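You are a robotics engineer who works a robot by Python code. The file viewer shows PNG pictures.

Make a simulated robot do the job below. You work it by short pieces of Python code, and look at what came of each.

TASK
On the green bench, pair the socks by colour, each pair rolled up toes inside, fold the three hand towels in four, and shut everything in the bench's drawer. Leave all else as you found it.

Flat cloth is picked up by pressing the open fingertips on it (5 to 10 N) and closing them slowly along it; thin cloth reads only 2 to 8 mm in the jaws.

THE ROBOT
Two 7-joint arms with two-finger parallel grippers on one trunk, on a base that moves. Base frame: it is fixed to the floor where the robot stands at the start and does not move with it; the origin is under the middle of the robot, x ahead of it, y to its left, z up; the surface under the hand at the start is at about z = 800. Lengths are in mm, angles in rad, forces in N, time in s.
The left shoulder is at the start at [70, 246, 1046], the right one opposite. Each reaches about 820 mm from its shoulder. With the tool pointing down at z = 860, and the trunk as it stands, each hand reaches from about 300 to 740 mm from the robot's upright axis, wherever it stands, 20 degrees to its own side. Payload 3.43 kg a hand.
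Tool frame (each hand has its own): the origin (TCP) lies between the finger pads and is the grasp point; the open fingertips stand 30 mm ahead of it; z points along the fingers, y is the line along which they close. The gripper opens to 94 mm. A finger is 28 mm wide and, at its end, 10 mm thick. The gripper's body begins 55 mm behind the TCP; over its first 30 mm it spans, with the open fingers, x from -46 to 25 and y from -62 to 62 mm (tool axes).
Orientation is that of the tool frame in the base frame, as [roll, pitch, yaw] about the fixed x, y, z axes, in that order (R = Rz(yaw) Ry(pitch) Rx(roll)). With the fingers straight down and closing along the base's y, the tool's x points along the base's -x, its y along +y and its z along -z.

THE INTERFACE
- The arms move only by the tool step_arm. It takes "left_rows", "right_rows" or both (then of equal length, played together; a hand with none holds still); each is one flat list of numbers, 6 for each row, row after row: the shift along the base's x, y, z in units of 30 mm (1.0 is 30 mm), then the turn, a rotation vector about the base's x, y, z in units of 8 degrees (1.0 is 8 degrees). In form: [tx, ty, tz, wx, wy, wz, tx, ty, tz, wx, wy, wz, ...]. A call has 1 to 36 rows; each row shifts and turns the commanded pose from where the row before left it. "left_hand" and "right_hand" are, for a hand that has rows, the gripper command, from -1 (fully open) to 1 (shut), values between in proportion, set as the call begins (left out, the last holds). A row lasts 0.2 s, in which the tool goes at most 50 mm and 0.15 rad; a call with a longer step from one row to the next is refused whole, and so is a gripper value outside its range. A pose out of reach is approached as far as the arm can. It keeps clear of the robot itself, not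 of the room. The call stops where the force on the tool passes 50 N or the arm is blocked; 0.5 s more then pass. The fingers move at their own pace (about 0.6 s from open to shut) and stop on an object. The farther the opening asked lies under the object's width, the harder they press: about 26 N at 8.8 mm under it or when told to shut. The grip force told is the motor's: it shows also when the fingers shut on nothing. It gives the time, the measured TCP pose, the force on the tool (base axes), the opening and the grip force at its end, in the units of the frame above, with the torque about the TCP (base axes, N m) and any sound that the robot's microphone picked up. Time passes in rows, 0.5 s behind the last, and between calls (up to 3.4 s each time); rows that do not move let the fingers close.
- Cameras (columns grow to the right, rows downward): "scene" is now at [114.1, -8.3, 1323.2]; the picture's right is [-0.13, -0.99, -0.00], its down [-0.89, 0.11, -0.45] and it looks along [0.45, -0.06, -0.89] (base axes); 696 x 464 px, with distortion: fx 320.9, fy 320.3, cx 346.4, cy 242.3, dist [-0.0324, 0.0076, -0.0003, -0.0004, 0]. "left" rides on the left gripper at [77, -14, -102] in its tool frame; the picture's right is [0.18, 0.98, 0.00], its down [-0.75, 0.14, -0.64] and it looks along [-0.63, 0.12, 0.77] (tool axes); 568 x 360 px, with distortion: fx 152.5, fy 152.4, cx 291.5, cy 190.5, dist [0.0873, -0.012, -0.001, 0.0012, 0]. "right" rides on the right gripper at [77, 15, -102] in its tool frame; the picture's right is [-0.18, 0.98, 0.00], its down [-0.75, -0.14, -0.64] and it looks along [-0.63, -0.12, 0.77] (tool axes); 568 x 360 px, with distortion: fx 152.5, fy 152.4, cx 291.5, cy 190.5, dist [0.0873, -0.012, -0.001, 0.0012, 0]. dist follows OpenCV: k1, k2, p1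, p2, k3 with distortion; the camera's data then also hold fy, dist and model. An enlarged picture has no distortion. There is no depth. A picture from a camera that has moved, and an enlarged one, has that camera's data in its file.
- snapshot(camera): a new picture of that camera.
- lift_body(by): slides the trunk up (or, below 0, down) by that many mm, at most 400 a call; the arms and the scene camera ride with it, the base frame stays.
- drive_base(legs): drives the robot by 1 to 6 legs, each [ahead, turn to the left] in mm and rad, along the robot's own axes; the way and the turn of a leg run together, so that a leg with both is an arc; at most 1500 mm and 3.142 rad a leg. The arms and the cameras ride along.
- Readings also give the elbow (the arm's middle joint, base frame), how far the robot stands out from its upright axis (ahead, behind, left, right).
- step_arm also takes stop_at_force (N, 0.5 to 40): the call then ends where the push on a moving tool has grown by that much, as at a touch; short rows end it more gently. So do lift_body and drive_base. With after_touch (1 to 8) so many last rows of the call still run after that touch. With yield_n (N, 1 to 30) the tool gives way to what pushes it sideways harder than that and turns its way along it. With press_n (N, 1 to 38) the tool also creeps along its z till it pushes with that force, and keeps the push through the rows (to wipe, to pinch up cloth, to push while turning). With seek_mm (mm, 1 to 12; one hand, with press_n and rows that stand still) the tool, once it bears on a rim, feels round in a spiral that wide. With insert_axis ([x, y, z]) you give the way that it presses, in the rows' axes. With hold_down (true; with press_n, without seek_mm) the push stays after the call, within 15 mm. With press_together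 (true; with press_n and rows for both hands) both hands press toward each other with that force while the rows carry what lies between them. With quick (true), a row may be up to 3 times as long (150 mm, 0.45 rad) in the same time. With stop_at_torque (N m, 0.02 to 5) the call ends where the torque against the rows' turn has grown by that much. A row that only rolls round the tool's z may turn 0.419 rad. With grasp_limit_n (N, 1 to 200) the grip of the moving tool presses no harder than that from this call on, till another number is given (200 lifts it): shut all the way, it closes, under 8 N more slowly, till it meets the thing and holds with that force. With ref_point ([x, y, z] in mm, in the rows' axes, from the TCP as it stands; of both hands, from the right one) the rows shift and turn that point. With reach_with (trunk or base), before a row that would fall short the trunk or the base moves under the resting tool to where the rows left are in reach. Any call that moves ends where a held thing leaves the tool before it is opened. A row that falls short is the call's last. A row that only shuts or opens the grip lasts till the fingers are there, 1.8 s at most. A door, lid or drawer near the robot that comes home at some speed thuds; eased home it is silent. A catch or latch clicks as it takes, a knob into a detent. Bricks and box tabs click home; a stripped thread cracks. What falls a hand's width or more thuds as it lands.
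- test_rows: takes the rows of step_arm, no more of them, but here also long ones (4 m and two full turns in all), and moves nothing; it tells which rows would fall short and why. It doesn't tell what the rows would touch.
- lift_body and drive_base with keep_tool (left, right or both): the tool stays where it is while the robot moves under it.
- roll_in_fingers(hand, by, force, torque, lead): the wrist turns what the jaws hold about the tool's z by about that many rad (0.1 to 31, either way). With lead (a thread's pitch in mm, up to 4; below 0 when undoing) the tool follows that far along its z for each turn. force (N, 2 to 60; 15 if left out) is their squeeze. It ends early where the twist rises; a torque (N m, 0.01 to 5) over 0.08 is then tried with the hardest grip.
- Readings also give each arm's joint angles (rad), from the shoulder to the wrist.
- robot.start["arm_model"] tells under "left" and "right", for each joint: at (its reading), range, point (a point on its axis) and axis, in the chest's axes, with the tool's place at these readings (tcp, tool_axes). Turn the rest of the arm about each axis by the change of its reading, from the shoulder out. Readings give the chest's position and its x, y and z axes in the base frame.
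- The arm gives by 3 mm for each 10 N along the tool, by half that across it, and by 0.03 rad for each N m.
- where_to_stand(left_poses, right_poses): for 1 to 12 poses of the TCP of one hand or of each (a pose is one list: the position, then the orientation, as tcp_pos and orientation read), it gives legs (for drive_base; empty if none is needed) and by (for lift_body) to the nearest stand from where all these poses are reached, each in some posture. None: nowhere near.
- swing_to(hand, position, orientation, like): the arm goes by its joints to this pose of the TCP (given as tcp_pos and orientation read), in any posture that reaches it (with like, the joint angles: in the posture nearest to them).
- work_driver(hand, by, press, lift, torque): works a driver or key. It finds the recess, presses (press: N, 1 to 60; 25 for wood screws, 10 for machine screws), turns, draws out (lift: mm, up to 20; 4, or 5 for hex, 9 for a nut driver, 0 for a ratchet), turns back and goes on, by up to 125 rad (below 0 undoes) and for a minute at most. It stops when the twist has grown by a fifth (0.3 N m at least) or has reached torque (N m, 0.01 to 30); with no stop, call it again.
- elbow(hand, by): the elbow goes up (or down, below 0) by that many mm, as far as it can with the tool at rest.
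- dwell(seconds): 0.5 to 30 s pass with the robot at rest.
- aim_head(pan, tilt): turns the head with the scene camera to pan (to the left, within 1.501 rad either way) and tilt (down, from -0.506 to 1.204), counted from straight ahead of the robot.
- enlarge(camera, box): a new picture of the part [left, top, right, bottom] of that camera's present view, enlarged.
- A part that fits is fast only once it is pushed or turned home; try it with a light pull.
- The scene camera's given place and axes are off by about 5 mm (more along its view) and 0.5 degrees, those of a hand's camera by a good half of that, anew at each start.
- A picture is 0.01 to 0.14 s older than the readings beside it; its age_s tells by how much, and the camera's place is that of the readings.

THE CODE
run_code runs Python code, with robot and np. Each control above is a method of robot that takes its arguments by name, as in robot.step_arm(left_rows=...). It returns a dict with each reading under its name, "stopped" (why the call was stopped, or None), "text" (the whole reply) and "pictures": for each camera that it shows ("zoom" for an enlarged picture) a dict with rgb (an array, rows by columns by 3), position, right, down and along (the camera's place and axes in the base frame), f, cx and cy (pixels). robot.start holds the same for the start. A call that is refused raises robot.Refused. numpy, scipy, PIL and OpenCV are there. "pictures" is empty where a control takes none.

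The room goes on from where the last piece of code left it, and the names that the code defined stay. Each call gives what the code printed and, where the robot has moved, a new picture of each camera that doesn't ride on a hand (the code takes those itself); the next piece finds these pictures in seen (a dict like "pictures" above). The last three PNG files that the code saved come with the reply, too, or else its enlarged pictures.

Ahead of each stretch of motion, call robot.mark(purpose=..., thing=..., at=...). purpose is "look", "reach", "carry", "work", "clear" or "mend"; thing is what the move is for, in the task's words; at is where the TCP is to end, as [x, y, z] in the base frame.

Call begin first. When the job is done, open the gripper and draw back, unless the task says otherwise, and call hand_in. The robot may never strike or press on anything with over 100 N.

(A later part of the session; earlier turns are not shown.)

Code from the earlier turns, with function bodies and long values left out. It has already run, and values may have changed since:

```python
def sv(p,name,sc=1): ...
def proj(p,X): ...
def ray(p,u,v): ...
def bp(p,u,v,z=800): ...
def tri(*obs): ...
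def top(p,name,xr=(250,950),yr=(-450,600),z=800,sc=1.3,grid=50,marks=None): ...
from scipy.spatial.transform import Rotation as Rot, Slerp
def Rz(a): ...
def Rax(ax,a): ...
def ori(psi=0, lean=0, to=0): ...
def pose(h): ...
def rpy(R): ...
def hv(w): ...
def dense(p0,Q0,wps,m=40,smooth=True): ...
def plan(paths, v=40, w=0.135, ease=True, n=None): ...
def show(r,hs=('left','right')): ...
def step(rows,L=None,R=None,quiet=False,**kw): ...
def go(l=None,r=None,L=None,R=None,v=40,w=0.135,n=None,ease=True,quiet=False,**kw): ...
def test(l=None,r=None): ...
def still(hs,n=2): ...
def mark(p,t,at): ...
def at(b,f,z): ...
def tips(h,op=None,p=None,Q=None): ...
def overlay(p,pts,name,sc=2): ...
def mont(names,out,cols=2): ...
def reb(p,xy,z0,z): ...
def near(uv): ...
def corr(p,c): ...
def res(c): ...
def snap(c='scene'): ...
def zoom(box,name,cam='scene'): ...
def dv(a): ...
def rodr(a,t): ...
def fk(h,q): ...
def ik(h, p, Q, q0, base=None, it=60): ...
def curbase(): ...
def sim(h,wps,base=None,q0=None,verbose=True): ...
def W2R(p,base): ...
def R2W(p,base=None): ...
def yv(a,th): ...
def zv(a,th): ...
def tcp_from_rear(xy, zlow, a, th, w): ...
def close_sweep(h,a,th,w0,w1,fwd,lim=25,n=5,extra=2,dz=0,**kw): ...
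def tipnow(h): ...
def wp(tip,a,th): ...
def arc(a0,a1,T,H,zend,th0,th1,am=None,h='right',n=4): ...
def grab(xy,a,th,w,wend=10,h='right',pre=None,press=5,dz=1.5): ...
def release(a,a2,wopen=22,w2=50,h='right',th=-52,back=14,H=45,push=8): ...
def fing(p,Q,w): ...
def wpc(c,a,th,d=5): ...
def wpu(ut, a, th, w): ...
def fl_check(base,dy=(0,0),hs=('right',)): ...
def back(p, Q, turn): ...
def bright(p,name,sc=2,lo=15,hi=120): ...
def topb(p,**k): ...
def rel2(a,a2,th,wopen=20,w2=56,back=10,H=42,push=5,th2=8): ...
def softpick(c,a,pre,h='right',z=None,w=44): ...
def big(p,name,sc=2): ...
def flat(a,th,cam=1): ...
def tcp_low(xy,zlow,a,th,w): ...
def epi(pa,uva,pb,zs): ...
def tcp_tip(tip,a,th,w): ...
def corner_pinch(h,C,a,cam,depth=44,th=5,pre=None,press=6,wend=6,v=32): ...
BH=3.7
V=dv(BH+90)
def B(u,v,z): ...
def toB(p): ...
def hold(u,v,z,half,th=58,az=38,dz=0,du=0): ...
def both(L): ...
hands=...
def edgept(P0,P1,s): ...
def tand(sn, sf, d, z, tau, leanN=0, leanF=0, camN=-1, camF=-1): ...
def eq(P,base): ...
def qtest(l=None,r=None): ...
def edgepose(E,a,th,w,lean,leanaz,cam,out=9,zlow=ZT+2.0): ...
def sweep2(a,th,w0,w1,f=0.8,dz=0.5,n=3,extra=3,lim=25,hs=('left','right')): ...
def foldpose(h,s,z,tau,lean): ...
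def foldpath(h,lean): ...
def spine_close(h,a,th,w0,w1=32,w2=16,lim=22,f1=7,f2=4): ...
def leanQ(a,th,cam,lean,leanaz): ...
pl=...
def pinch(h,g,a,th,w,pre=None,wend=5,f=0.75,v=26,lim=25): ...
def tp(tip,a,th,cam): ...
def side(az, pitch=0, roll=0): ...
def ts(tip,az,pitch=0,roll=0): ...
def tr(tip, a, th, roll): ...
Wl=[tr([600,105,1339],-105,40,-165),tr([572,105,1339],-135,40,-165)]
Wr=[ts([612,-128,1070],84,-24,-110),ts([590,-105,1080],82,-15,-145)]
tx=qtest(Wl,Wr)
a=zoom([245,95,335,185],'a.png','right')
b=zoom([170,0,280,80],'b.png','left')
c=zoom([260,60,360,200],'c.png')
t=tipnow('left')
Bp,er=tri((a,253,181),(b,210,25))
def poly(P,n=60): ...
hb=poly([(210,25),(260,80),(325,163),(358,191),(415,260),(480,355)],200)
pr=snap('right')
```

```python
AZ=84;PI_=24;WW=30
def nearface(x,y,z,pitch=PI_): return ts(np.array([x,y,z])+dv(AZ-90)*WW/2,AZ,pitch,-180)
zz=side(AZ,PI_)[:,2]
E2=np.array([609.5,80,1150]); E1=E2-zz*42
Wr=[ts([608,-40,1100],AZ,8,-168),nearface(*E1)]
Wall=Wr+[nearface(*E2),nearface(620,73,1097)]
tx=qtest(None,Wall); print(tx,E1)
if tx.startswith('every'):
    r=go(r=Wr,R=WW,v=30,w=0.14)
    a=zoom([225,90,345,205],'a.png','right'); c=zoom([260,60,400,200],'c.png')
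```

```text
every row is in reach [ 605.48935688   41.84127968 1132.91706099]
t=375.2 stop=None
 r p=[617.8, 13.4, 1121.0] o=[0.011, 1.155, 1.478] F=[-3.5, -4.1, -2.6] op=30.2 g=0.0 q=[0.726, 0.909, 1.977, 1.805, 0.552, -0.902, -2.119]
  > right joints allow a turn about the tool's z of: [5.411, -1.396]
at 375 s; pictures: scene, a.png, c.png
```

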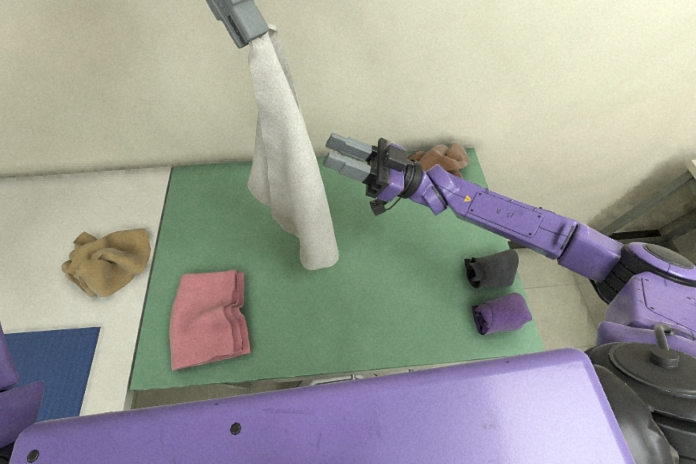

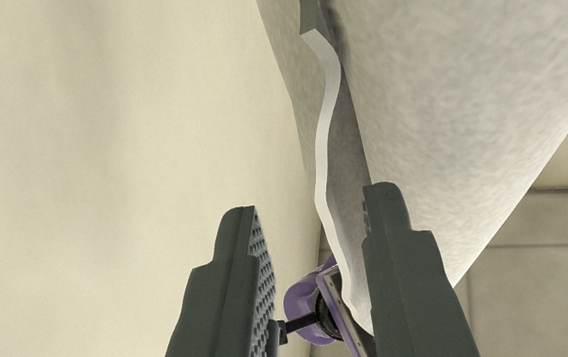

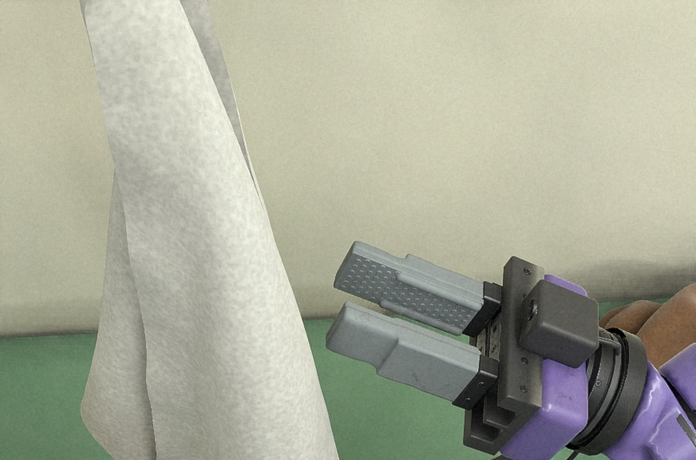

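```python
Wr=[nearface(612,79,1146),nearface(616,78,1125),nearface(620,72,1100)]
mark('reach','white towel',Wr[-1][0])
r=go(r=Wr,v=16)
a=zoom([225,90,345,205],'a.png','right'); b=zoom([150,0,330,130],'b.png','left')
```

```text
t=377.1 stop=None
 r p=[631.5, 43.6, 1087.8] o=[-0.012, 1.154, 1.457] F=[-3.3, -3.6, -2.6] op=30.2 g=0.1 q=[0.733, 0.766, 1.937, 1.649, 0.524, -0.941, -2.142]
  > right joints allow a turn about the tool's z of: [5.411, -1.396]
at 378 s; pictures: scene, a.png, b.png
```

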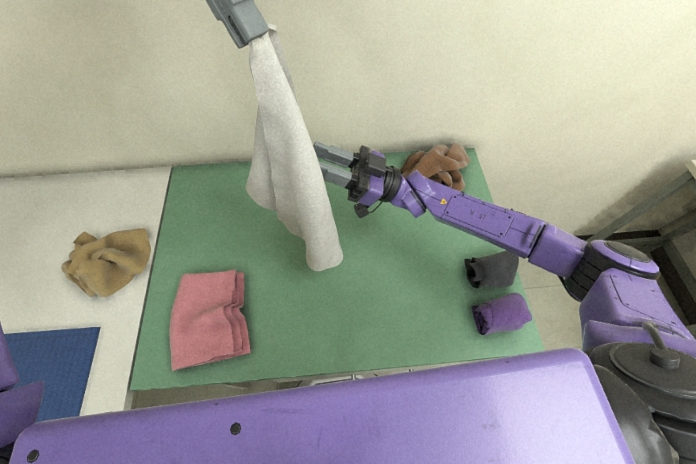

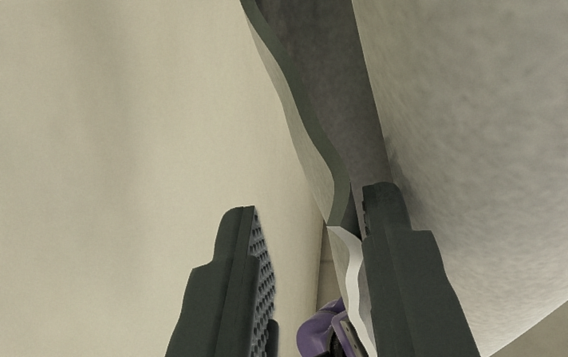

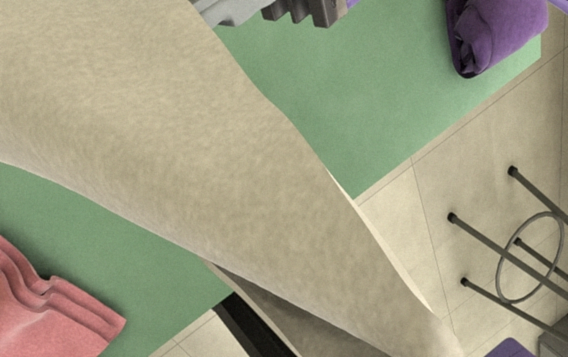

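```python
p0,Q0=pose('right')
r=go(r=[(p0+8*Q0[:,2]+5*Q0[:,0]+[1,0,0],Q0)],n=2,quiet=True)
a=zoom([225,90,345,205],'a.png','right')
r=step(still(('right',),2),R=0,grasp_limit_n=25)
b=zoom([225,90,345,205],'b.png','right')
```

```text
t=382.0 stop=None
 r p=[633.6, 52.2, 1086.3] o=[-0.01, 1.155, 1.457] F=[-3.5, -4.0, -2.6] op=3.0 g=26.1 q=[0.74, 0.738, 1.932, 1.628, 0.518, -0.93, -2.147]
  > right joints allow a turn about the tool's z of: [5.411, -1.396]
at 383 s; pictures: scene, a.png, b.png
```

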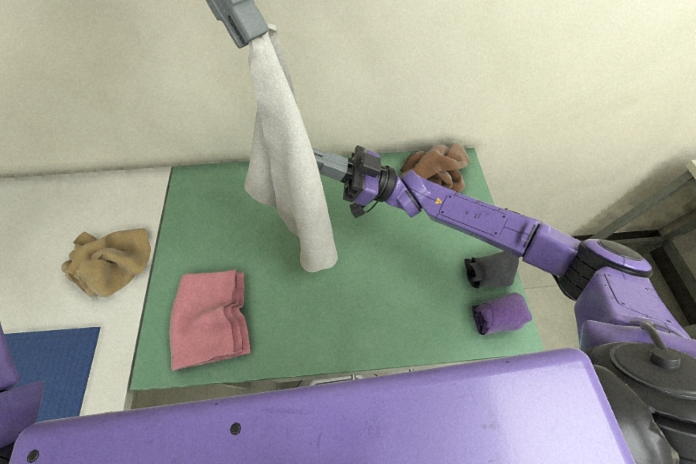

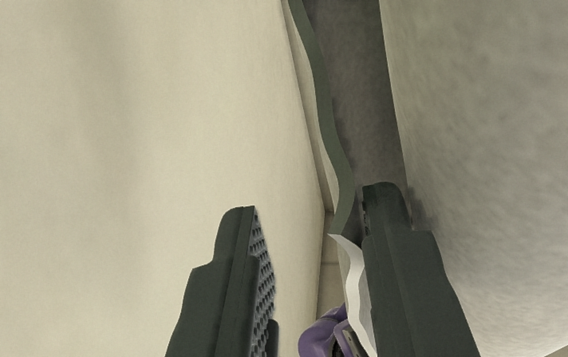

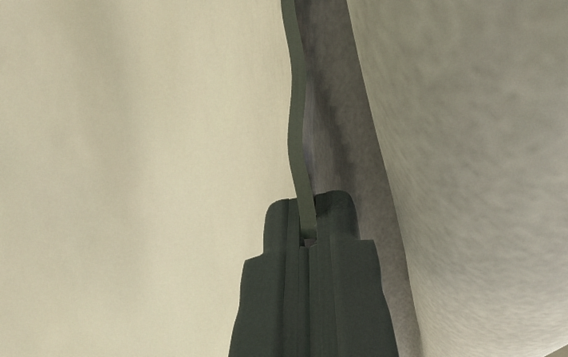

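```python
def RQ(pin,back,yaw=0):
    # right hand: closing along u, camera outside; fingers lean inward by pin and toward the robot by back
    return Rz(yaw)@Rax(np.cross([0,0,-1.],dv(BH+180)),back)@side(BH+90,-(90-pin),-180)
def LQ(az,th,roll=-180): return tr([0,0,0],BH+az,th,roll)[1]
def pz(tip,Q): return (np.array(tip,float)-30*Q[:,2],Q)
def mh(u,v,z,half,QL,QR,dz=14,du=0): return pz(B(u-du/2,v+half,z-dz/2),QL),pz(B(u+du/2,v-half,z+dz/2),QR)
H0=mh(645,30,1280,123,LQ(-125,38),RQ(38,8))
Wl=[tr([598,145,1328],-132,39,-170),pz([626,192,1296],LQ(-128,38,-176)),H0[0]]
Wr=[ts([655,25,1175],88,-6,-180),ts([657,-25,1252],92,-34,-180),H0[1]]
rest=[mh(650,30,1235,124,LQ(-125,38),RQ(38,8)),mh(570,30,1130,124,LQ(-128,38),RQ(36,12)),mh(450,30,1005,124,LQ(-132,38),RQ(34,20)),mh(520,30,940,124,LQ(-132,38),RQ(32,22)),mh(640,30,825,124,LQ(-130,36),RQ(28,24))]
tx=qtest(Wl+[x[0] for x in rest],Wr+[x[1] for x in rest]); print(tx)
o=sim('left',Wl+[x[0] for x in rest]); o=sim('right',Wr+[x[1] for x in rest])
```

```text
every row is in reach
   l [ 611.  159. 1351.] err 0 0.00 [ 1.88  0.39  1.83  1.02  0.42 -2.73 -1.6 ] elbow [ 424.  385. 1348.]
   l [ 636.  207. 1320.] err 0 0.00 [ 1.77  0.47  1.92  1.03  0.26 -2.72 -1.71] elbow [ 421.  410. 1320.]
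   l [ 643.  223. 1297.] err 0 0.00 [ 1.68  0.51  2.01  1.06  0.15 -2.69 -1.78] elbow [ 419.  421. 1298.]
   l [ 648.  224. 1252.] err 0 0.00 [ 1.54  0.52  2.1   1.13 -0.01 -2.63 -1.85] elbow [ 420.  425. 1264.]
   l [ 569.  219. 1147.] err 0 0.00 [ 1.11  0.73  2.3   1.65 -0.29 -2.4  -1.95] elbow [ 366.  473. 1171.]
   l [ 451.  210. 1022.] err 0 0.00 [ 0.52  0.9   2.49  2.1  -0.66 -2.16 -2.18] elbow [ 263.  502. 1099.]
   l [520. 215. 957.] err 0 0.00 [ 0.56  0.69  2.45  1.74 -0.8  -2.23 -2.34] elbow [ 296.  459. 1068.]
   l [639. 222. 842.] err 0 0.00 [ 0.76  0.23  2.52  0.83 -1.27 -2.15 -2.87] elbow [ 379.  347. 1066.]
   r [ 654.   -5. 1178.] err 0 0.00 [ 1.45  1.06  1.55  1.84  0.07 -0.75 -1.41] elbow [ 415. -433. 1236.]
   r [ 658.  -50. 1269.] err 0 0.00 [ 2.03  1.01  1.32  1.71 -0.2  -1.22 -0.65] elbow [ 411. -425. 1330.]
   r [ 654.  -56. 1310.] err 0 0.00 [ 2.2   0.79  1.26  1.47 -0.06 -1.7  -0.29] elbow [ 429. -378. 1382.]
   r [ 659.  -57. 1265.] err 0 0.00 [ 2.14  0.82  1.24  1.53 -0.14 -1.6  -0.37] elbow [ 433. -386. 1365.]
   r [ 581.  -61. 1161.] err 0 0.00 [ 2.08  1.02  1.15  1.94 -0.37 -1.35 -0.37] elbow [ 406. -429. 1330.]
   r [ 465.  -68. 1035.] err 0 0.00 [ 1.92  1.17  0.95  2.3  -0.71 -1.08 -0.36] elbow [ 383. -456. 1287.]
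   r [536. -62. 971.] err 0 0.00 [ 1.74  0.93  0.98  1.93 -0.59 -1.07 -0.57] elbow [ 439. -410. 1272.]
   r [656. -53. 856.] err 0 0.00 [ 1.38  0.48  1.07  1.06 -0.34 -1.32 -0.83] elbow [ 496. -295. 1192.]
at 383 s; pictures: scene
```

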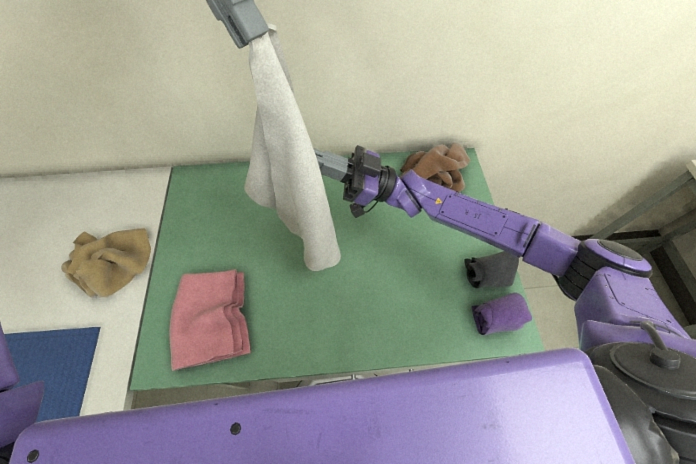

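```python
mark('work','white towel',H0[1][0])
r=go(l=Wl,r=Wr,v=28)
p=snap('scene'); big(p,'s.png',2); hands()
```

```text
t=386.2 stop=None
 l p=[643.6, 223.9, 1297.0] o=[2.48, -0.002, -0.552] F=[1.3, -1.7, -0.4] op=4.2 g=26.0 q=[1.815, 0.546, 1.751, 1.063, 0.162, -2.499, -2.012]
 r p=[654.5, -56.1, 1310.7] o=[2.971, 0.656, -1.616] F=[-0.9, -4.6, -3.1] op=3.0 g=26.1 q=[2.175, 0.798, 1.307, 1.478, -0.084, -1.703, -0.269]
  > left joints allow a turn about the tool's z of: [1.396, -5.934] | right joints allow a turn about the tool's z of: [4.014, -3.491]
at 388 s; pictures: scene, s.png, h.png
```

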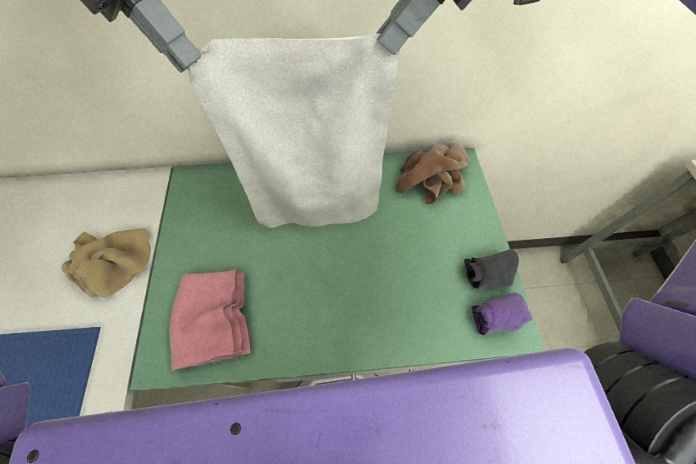

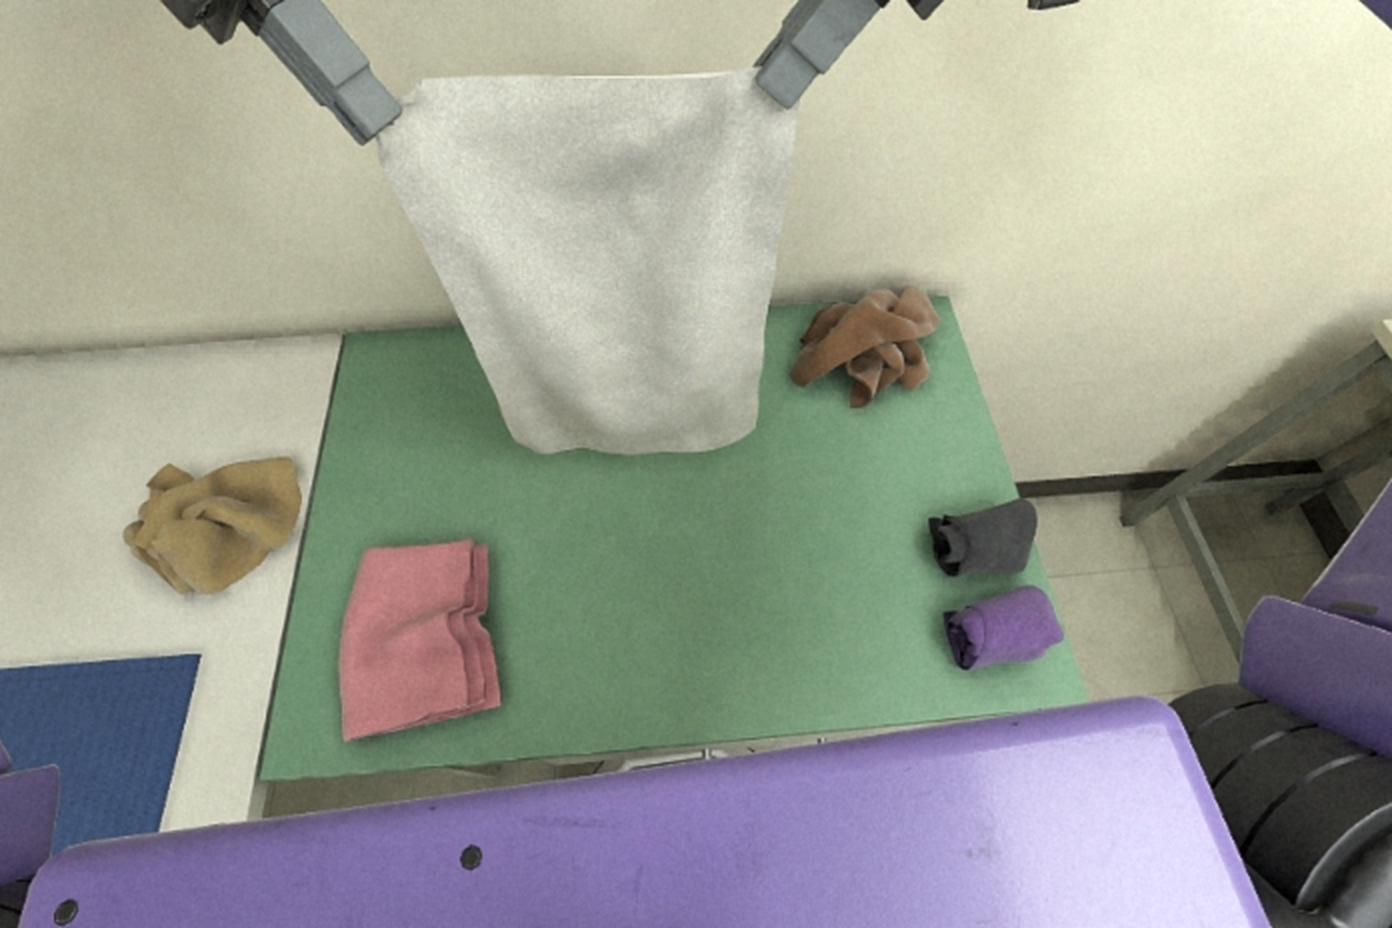

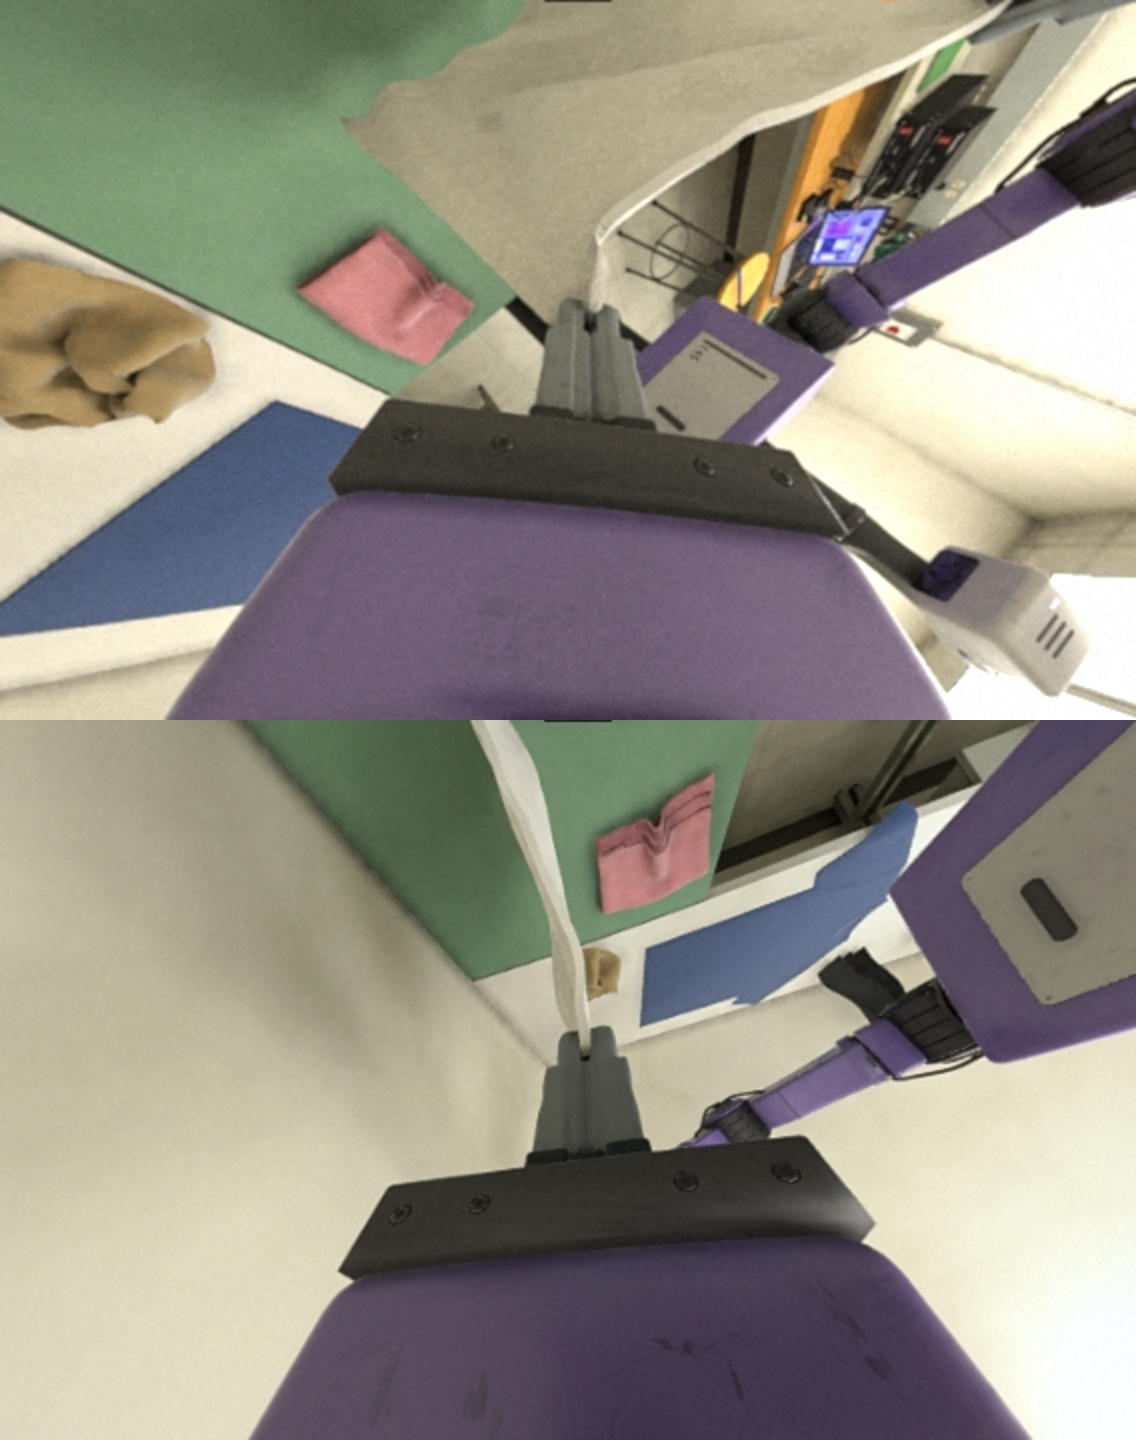

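```python
c=zoom([235,170,405,250],'c.png'); a=zoom([150,0,290,90],'a.png','left'); b=zoom([170,10,260,90],'b.png')
X,er=tri((p,256.3,218.3),(pl,170.8,59.3)); print(X,toB(X),er)
for z in (830,850,870): print(z,toB(bp(p,378.3,214,z)).round(),toB(bp(p,320,226.5,z)).round())
print(toB(tipnow('left')),toB(tipnow('right')))
```

```text
[656.29517442 216.22584974 864.59844757] [668.04183793 160.45000699 864.59844757] [7.229990324086247, 7.2299903240862875]
830 [ 675. -133.  830.] [650.  17. 830.]
850 [ 663. -129.  850.] [639.  16. 850.]
870 [ 650. -126.  870.] [627.  16. 870.]
[ 645.24919555  153.86268879 1273.32960492] [ 645.58995385  -92.70998649 1287.27193211]
at 390 s; pictures: c.png, a.png, b.png
```

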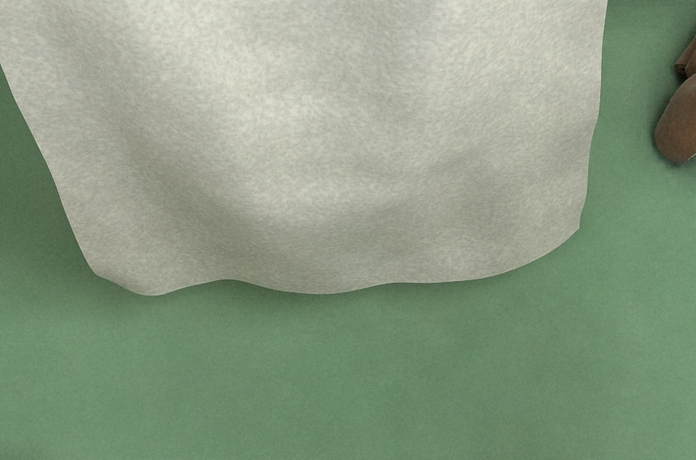

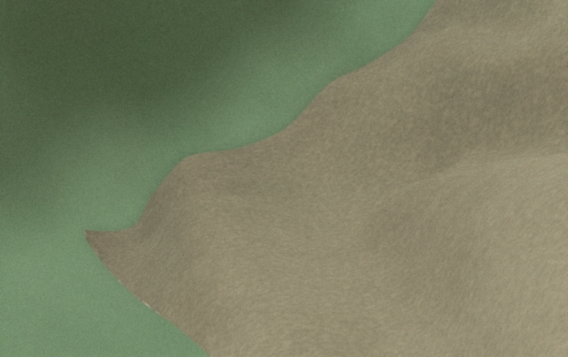

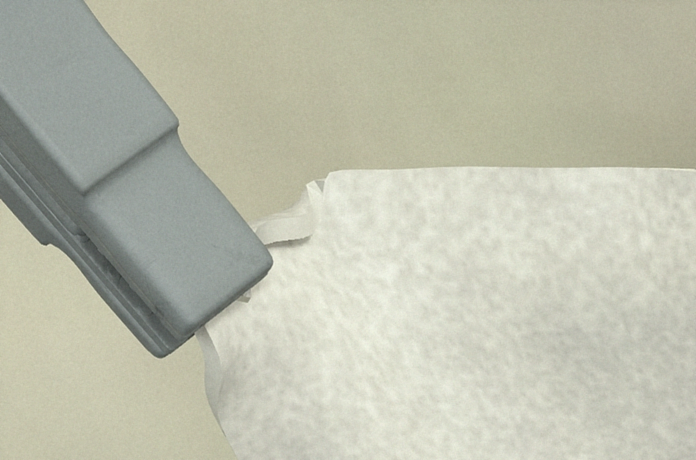

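```python
Ls=[mh(672,38,1238,124,LQ(-125,38),RQ(38,8),dz=12),mh(640,38,1190,124,LQ(-126,38),RQ(38,9),dz=12),mh(532,38,1095,124,LQ(-129,38),RQ(36,13),dz=10,du=-3),mh(436,38,1005,124,LQ(-132,38),RQ(34,20),dz=10,du=-4)]
tx=qtest(**both(Ls)); print(tx)
if tx.startswith('every'):
    mark('work','white towel',Ls[-1][1][0])
    r=go(**both(Ls),v=22)
    p=snap('scene'); big(p,'s.png',2); top(p,'t.png',xr=(380,760),yr=(-200,300),sc=2.2,z=803)
```

```text
every row is in reach
t=394.1 stop=None
 l p=[437.9, 216.7, 1023.8] o=[2.478, 0.004, -0.661] F=[1.6, -1.1, -1.1] op=4.2 g=26.1 q=[1.021, 1.159, 1.908, 2.152, -0.66, -1.723, -2.477]
 r p=[448.0, -61.1, 1033.4] o=[2.723, 0.558, -1.73] F=[-0.3, -4.2, -2.2] op=2.9 g=25.8 q=[1.861, 1.19, 1.005, 2.346, -0.766, -1.063, -0.307]
  > left joints allow a turn about the tool's z of: [0.698, -6.283] | right joints allow a turn about the tool's z of: [4.887, -2.793]
at 394 s; pictures: scene, s.png, t.png
```

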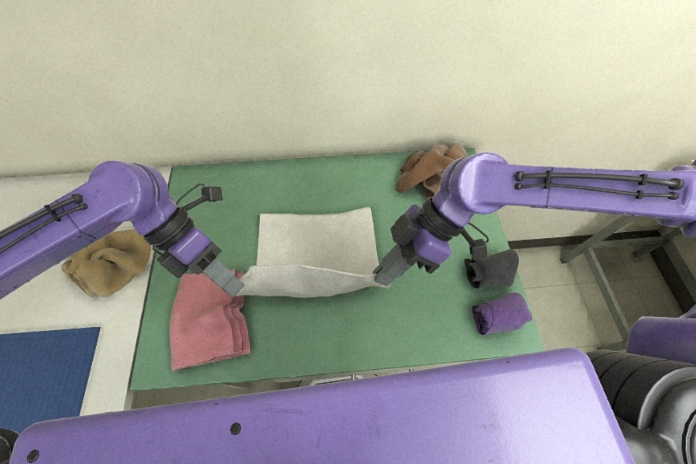

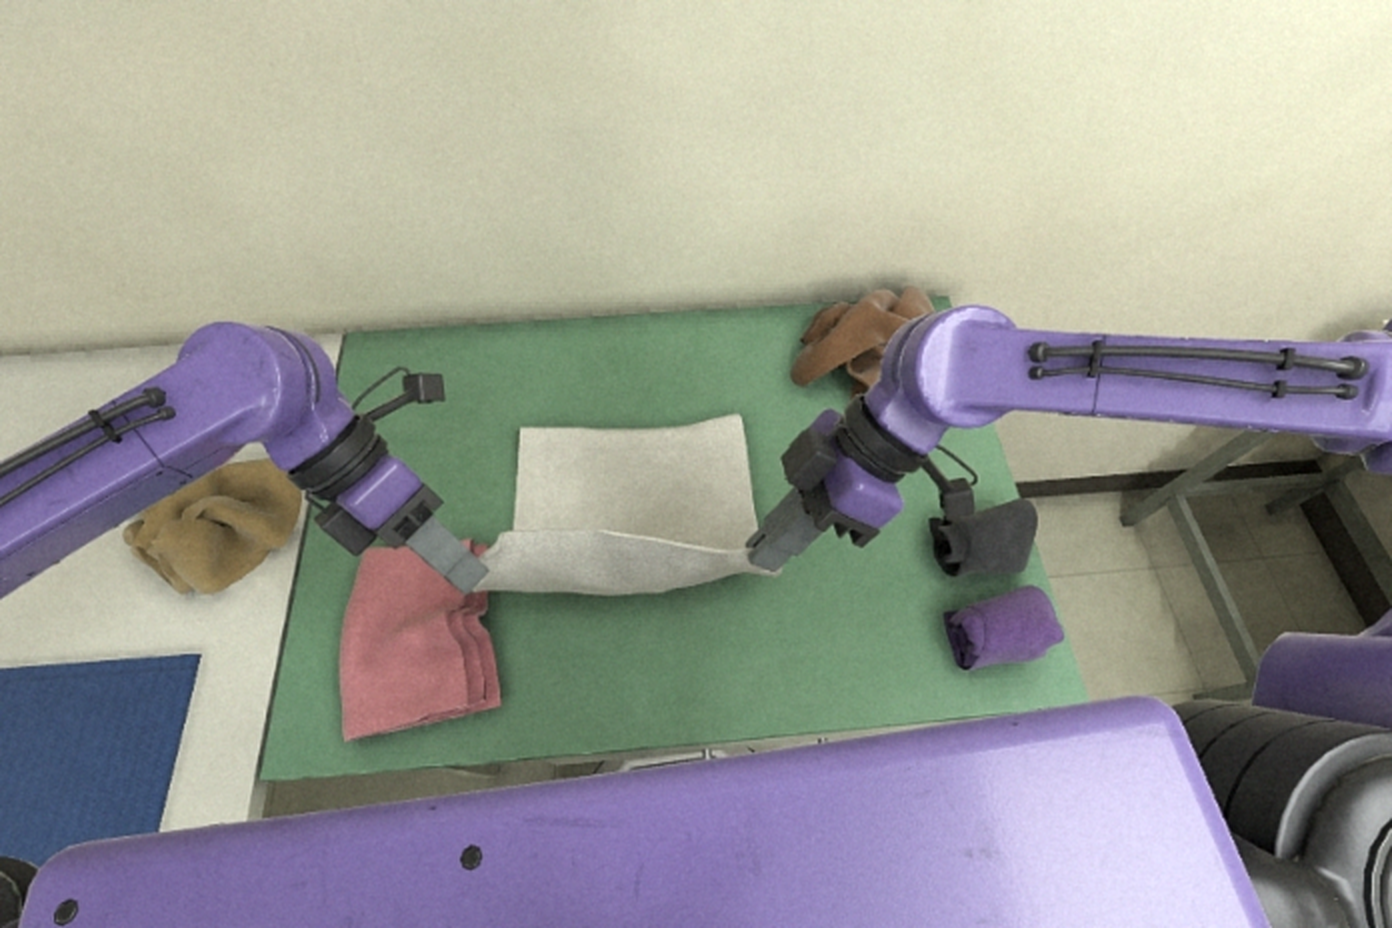

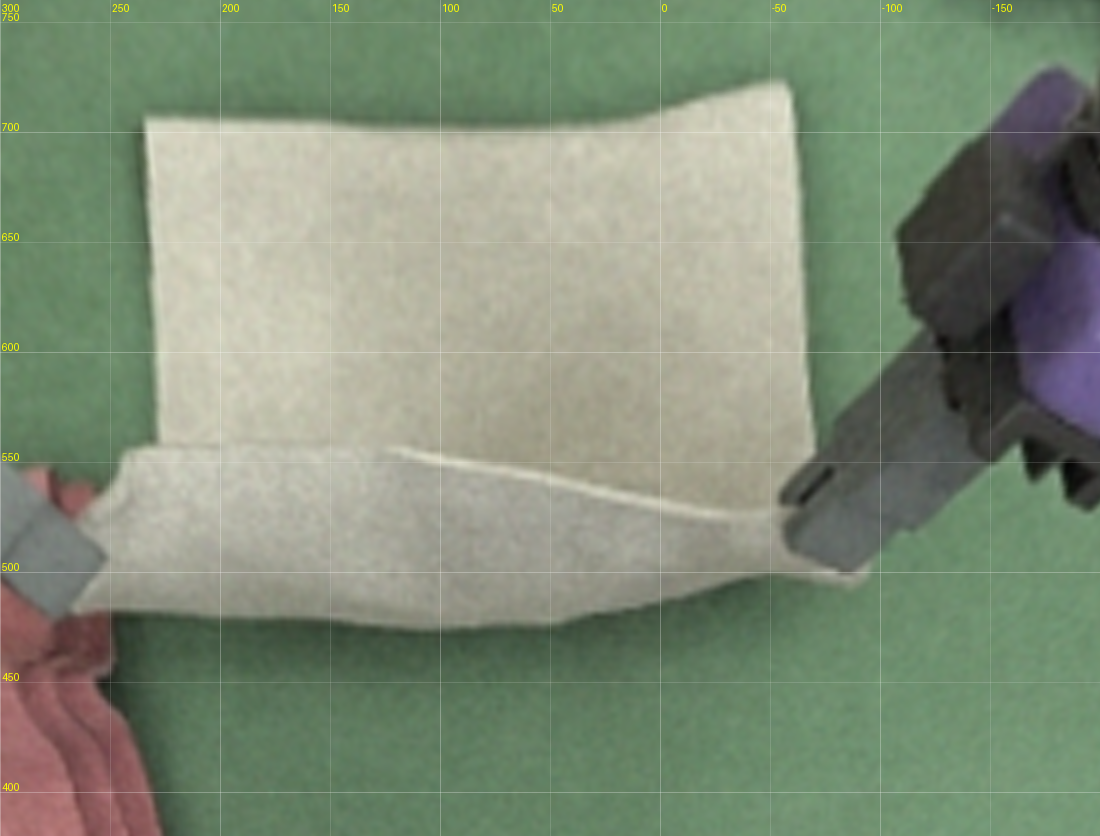

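```python
c=zoom([245,190,395,290],'c.png')
for az,th,pin,back in [(-130,36,18,18),(-120,32,18,14),(-112,30,18,10),(-105,28,18,5)]:
    F1=[mh(490,38,958,126,LQ(-130,38),RQ(30,20),dz=8,du=0),mh(590,37,892,129,LQ((az-130)/2,(th+38)/2),RQ(24,(20+back)/2),dz=4,du=2),mh(665,37,852,130,LQ(az,th),RQ(pin,back),dz=2,du=4),mh(694,37,830,130,LQ(az,th),RQ(pin,back),dz=0,du=4)]
    ex=[mh(696,37,815,131,LQ(az,th),RQ(pin,back),dz=0,du=4),mh(715,37,830,150,LQ(az,th),RQ(pin,back),dz=0,du=4)]
    print(az,th,pin,back,qtest(**both(F1+ex))[:420])
```

```text
-130 36 18 18 left hand would fall short: row 4, 5, 6 (row 4: joint 7 at its end (1 is at the shoulder); short by 19.0 mm and 0.0 rad; the last pose is in reach with the trunk moved by -100.0 mm; with reach_with the robot looks for a place from which the rows are in reach)
-120 32 18 14 left hand would fall short: row 6 (row 6: joint 3, 7 at its end (1 is at the shoulder); short by 26.0 mm and 0.0 rad; the last pose is in reach with the trunk moved by -50.0 mm; with reach_with the robot looks for a place from which the rows are in reach)
-112 30 18 10 every row is in reach
-105 28 18 5 every row is in reach
at 394 s; pictures: scene, c.png
```

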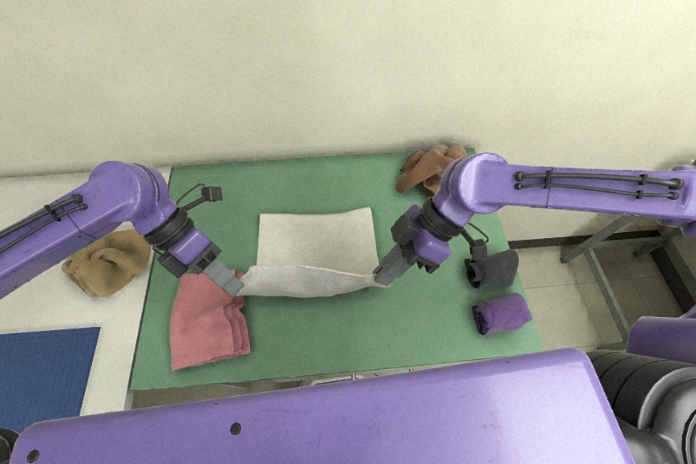

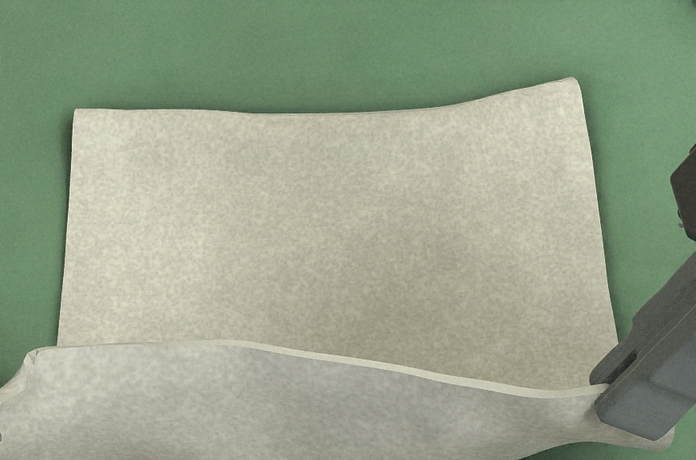

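```python
c=zoom([320,195,385,235],'c.png'); hands(); c2=zoom([250,195,325,240],'a.png')
```

```text
at 394 s; pictures: c.png, h.png, a.png
```

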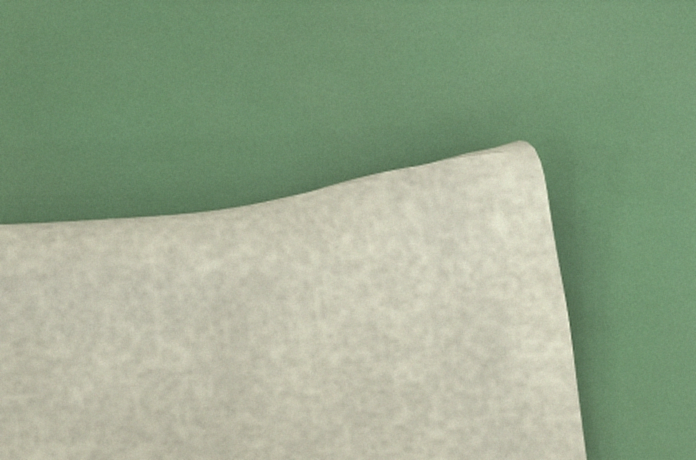

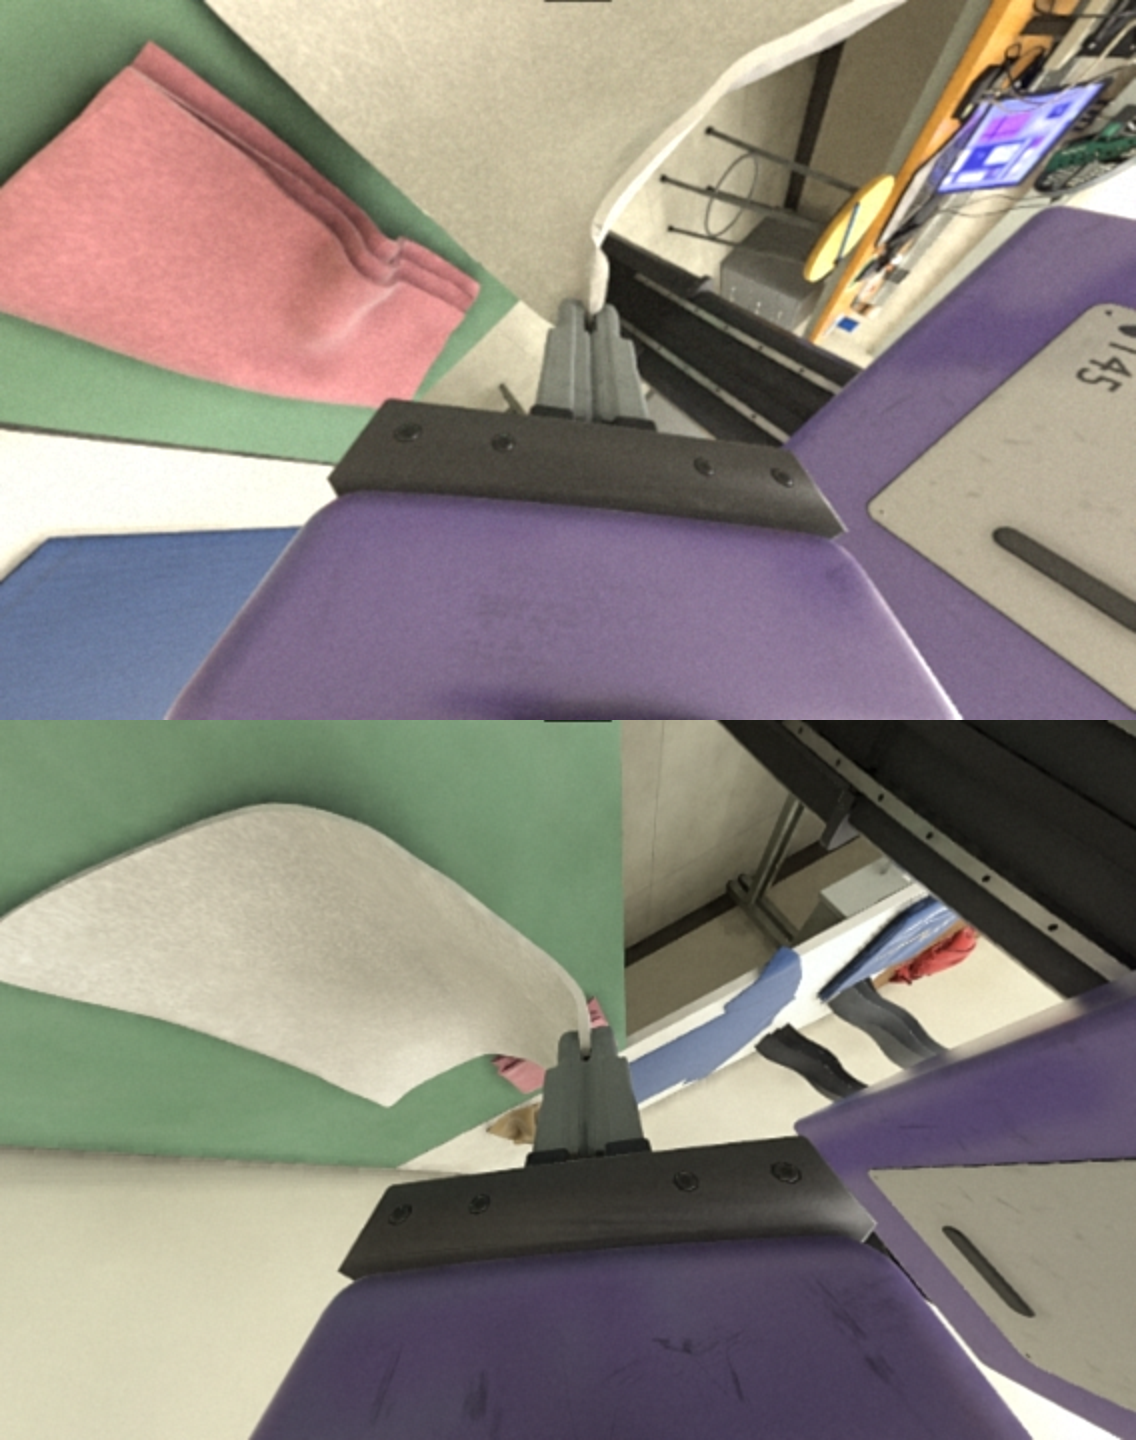

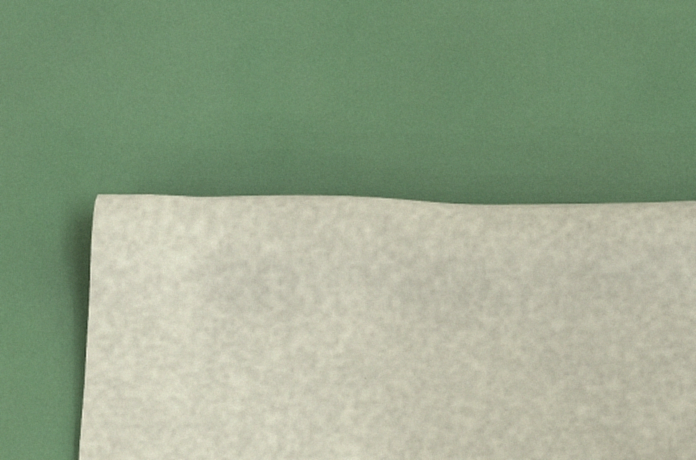

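```python
def onplane(p,u,v,vv):
    d=ray(p,u,v); o=np.array(p['position']); k=((B(0,vv,0)-o)@V)/(d@V); return o+d*k
px=[(587,1030),(583,995),(562,965),(500,920),(420,860),(370,825),(320,808),(270,803),(220,812),(150,840),(60,885),(0,918)]
for vv in (-110,-118):
    P=np.array([toB(onplane(pr,u/2-.25,(v-720)/2-.25,vv)) for u,v in px]); print(P.round().tolist(),np.linalg.norm(np.diff(P,axis=0),axis=1).sum())
print(toB(tipnow('right')), toB(bp(c,535,145,810)), tri((c2,96,196),(pr,194,193)))
for uv in [(0,985),(100,1003),(180,1022),(300,1065),(388,1106)]: print(toB(bp(pr,uv[0]/2,(uv[1]-720)/2,806)).round())
d=zoom([130,150,240,215],'a.png','right'); e_=zoom([0,70,110,160],'b.png','right')
```

```text
[[430.0, -110.0, 1013.0], [424.0, -110.0, 997.0], [426.0, -110.0, 979.0], [441.0, -110.0, 940.0], [464.0, -110.0, 883.0], [480.0, -110.0, 845.0], [502.0, -110.0, 815.0], [528.0, -110.0, 793.0], [557.0, -110.0, 782.0], [600.0, -110.0, 778.0], [656.0, -110.0, 781.0], [692.0, -110.0, 785.0]] 417.5724811292719
[[431.0, -118.0, 1017.0], [426.0, -118.0, 1003.0], [427.0, -118.0, 985.0], [441.0, -118.0, 950.0], [462.0, -118.0, 897.0], [478.0, -118.0, 861.0], [498.0, -118.0, 834.0], [522.0, -118.0, 813.0], [549.0, -118.0, 802.0], [589.0, -118.0, 799.0], [641.0, -118.0, 802.0], [675.0, -118.0, 805.0]] 388.32644092809363
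[ 433.61491239  -85.99852075 1010.14778565] [ 710.69430671 -117.27138778  810.        ] (array([689.90602728, 226.46311369, 824.2377947 ]), [1.150468782821985, 1.1504687828224236])
[721. -95. 806.]
[709. -66. 806.]
[700. -35. 806.]
[701.  53. 806.]
[719. 196. 806.]
at 394 s; pictures: a.png, b.png
```

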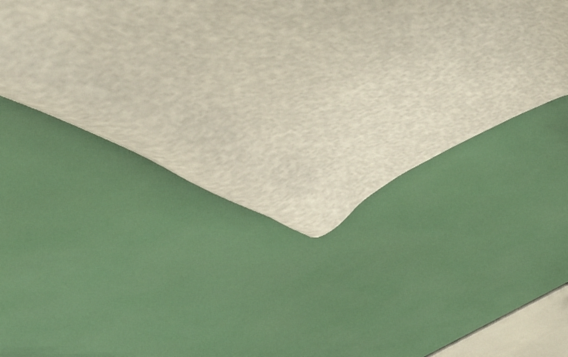

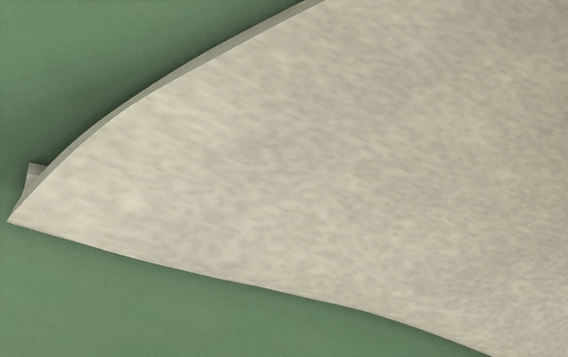

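```python
Hm=mh(430,38,1118,126,LQ(-130,38),RQ(36,16),dz=12,du=-2)
tx=qtest(**both([Hm])); print(tx)
if tx.startswith('every'):
    mark('mend','white towel',Hm[1][0])
    r=go(**both([Hm]),v=22)
    e_=zoom([0,30,200,200],'b.png','right'); c=zoom([235,190,405,300],'c.png'); hands()
```

```text
every row is in reach
t=396.3 stop=None
 l p=[430.3, 218.7, 1135.8] o=[2.48, 0.003, -0.637] F=[1.1, -1.7, -0.9] op=4.2 g=25.5 q=[1.257, 1.206, 1.998, 2.222, -0.332, -1.897, -2.232]
 r p=[441.5, -63.9, 1147.6] o=[2.796, 0.597, -1.705] F=[-0.6, -4.4, -2.9] op=2.9 g=26.3 q=[2.145, 1.3, 1.131, 2.438, -0.499, -1.278, -0.12]
  > left joints allow a turn about the tool's z of: [1.047, -6.283] | right joints allow a turn about the tool's z of: [3.84, -2.967]
at 397 s; pictures: scene, b.png, c.png, h.png
```

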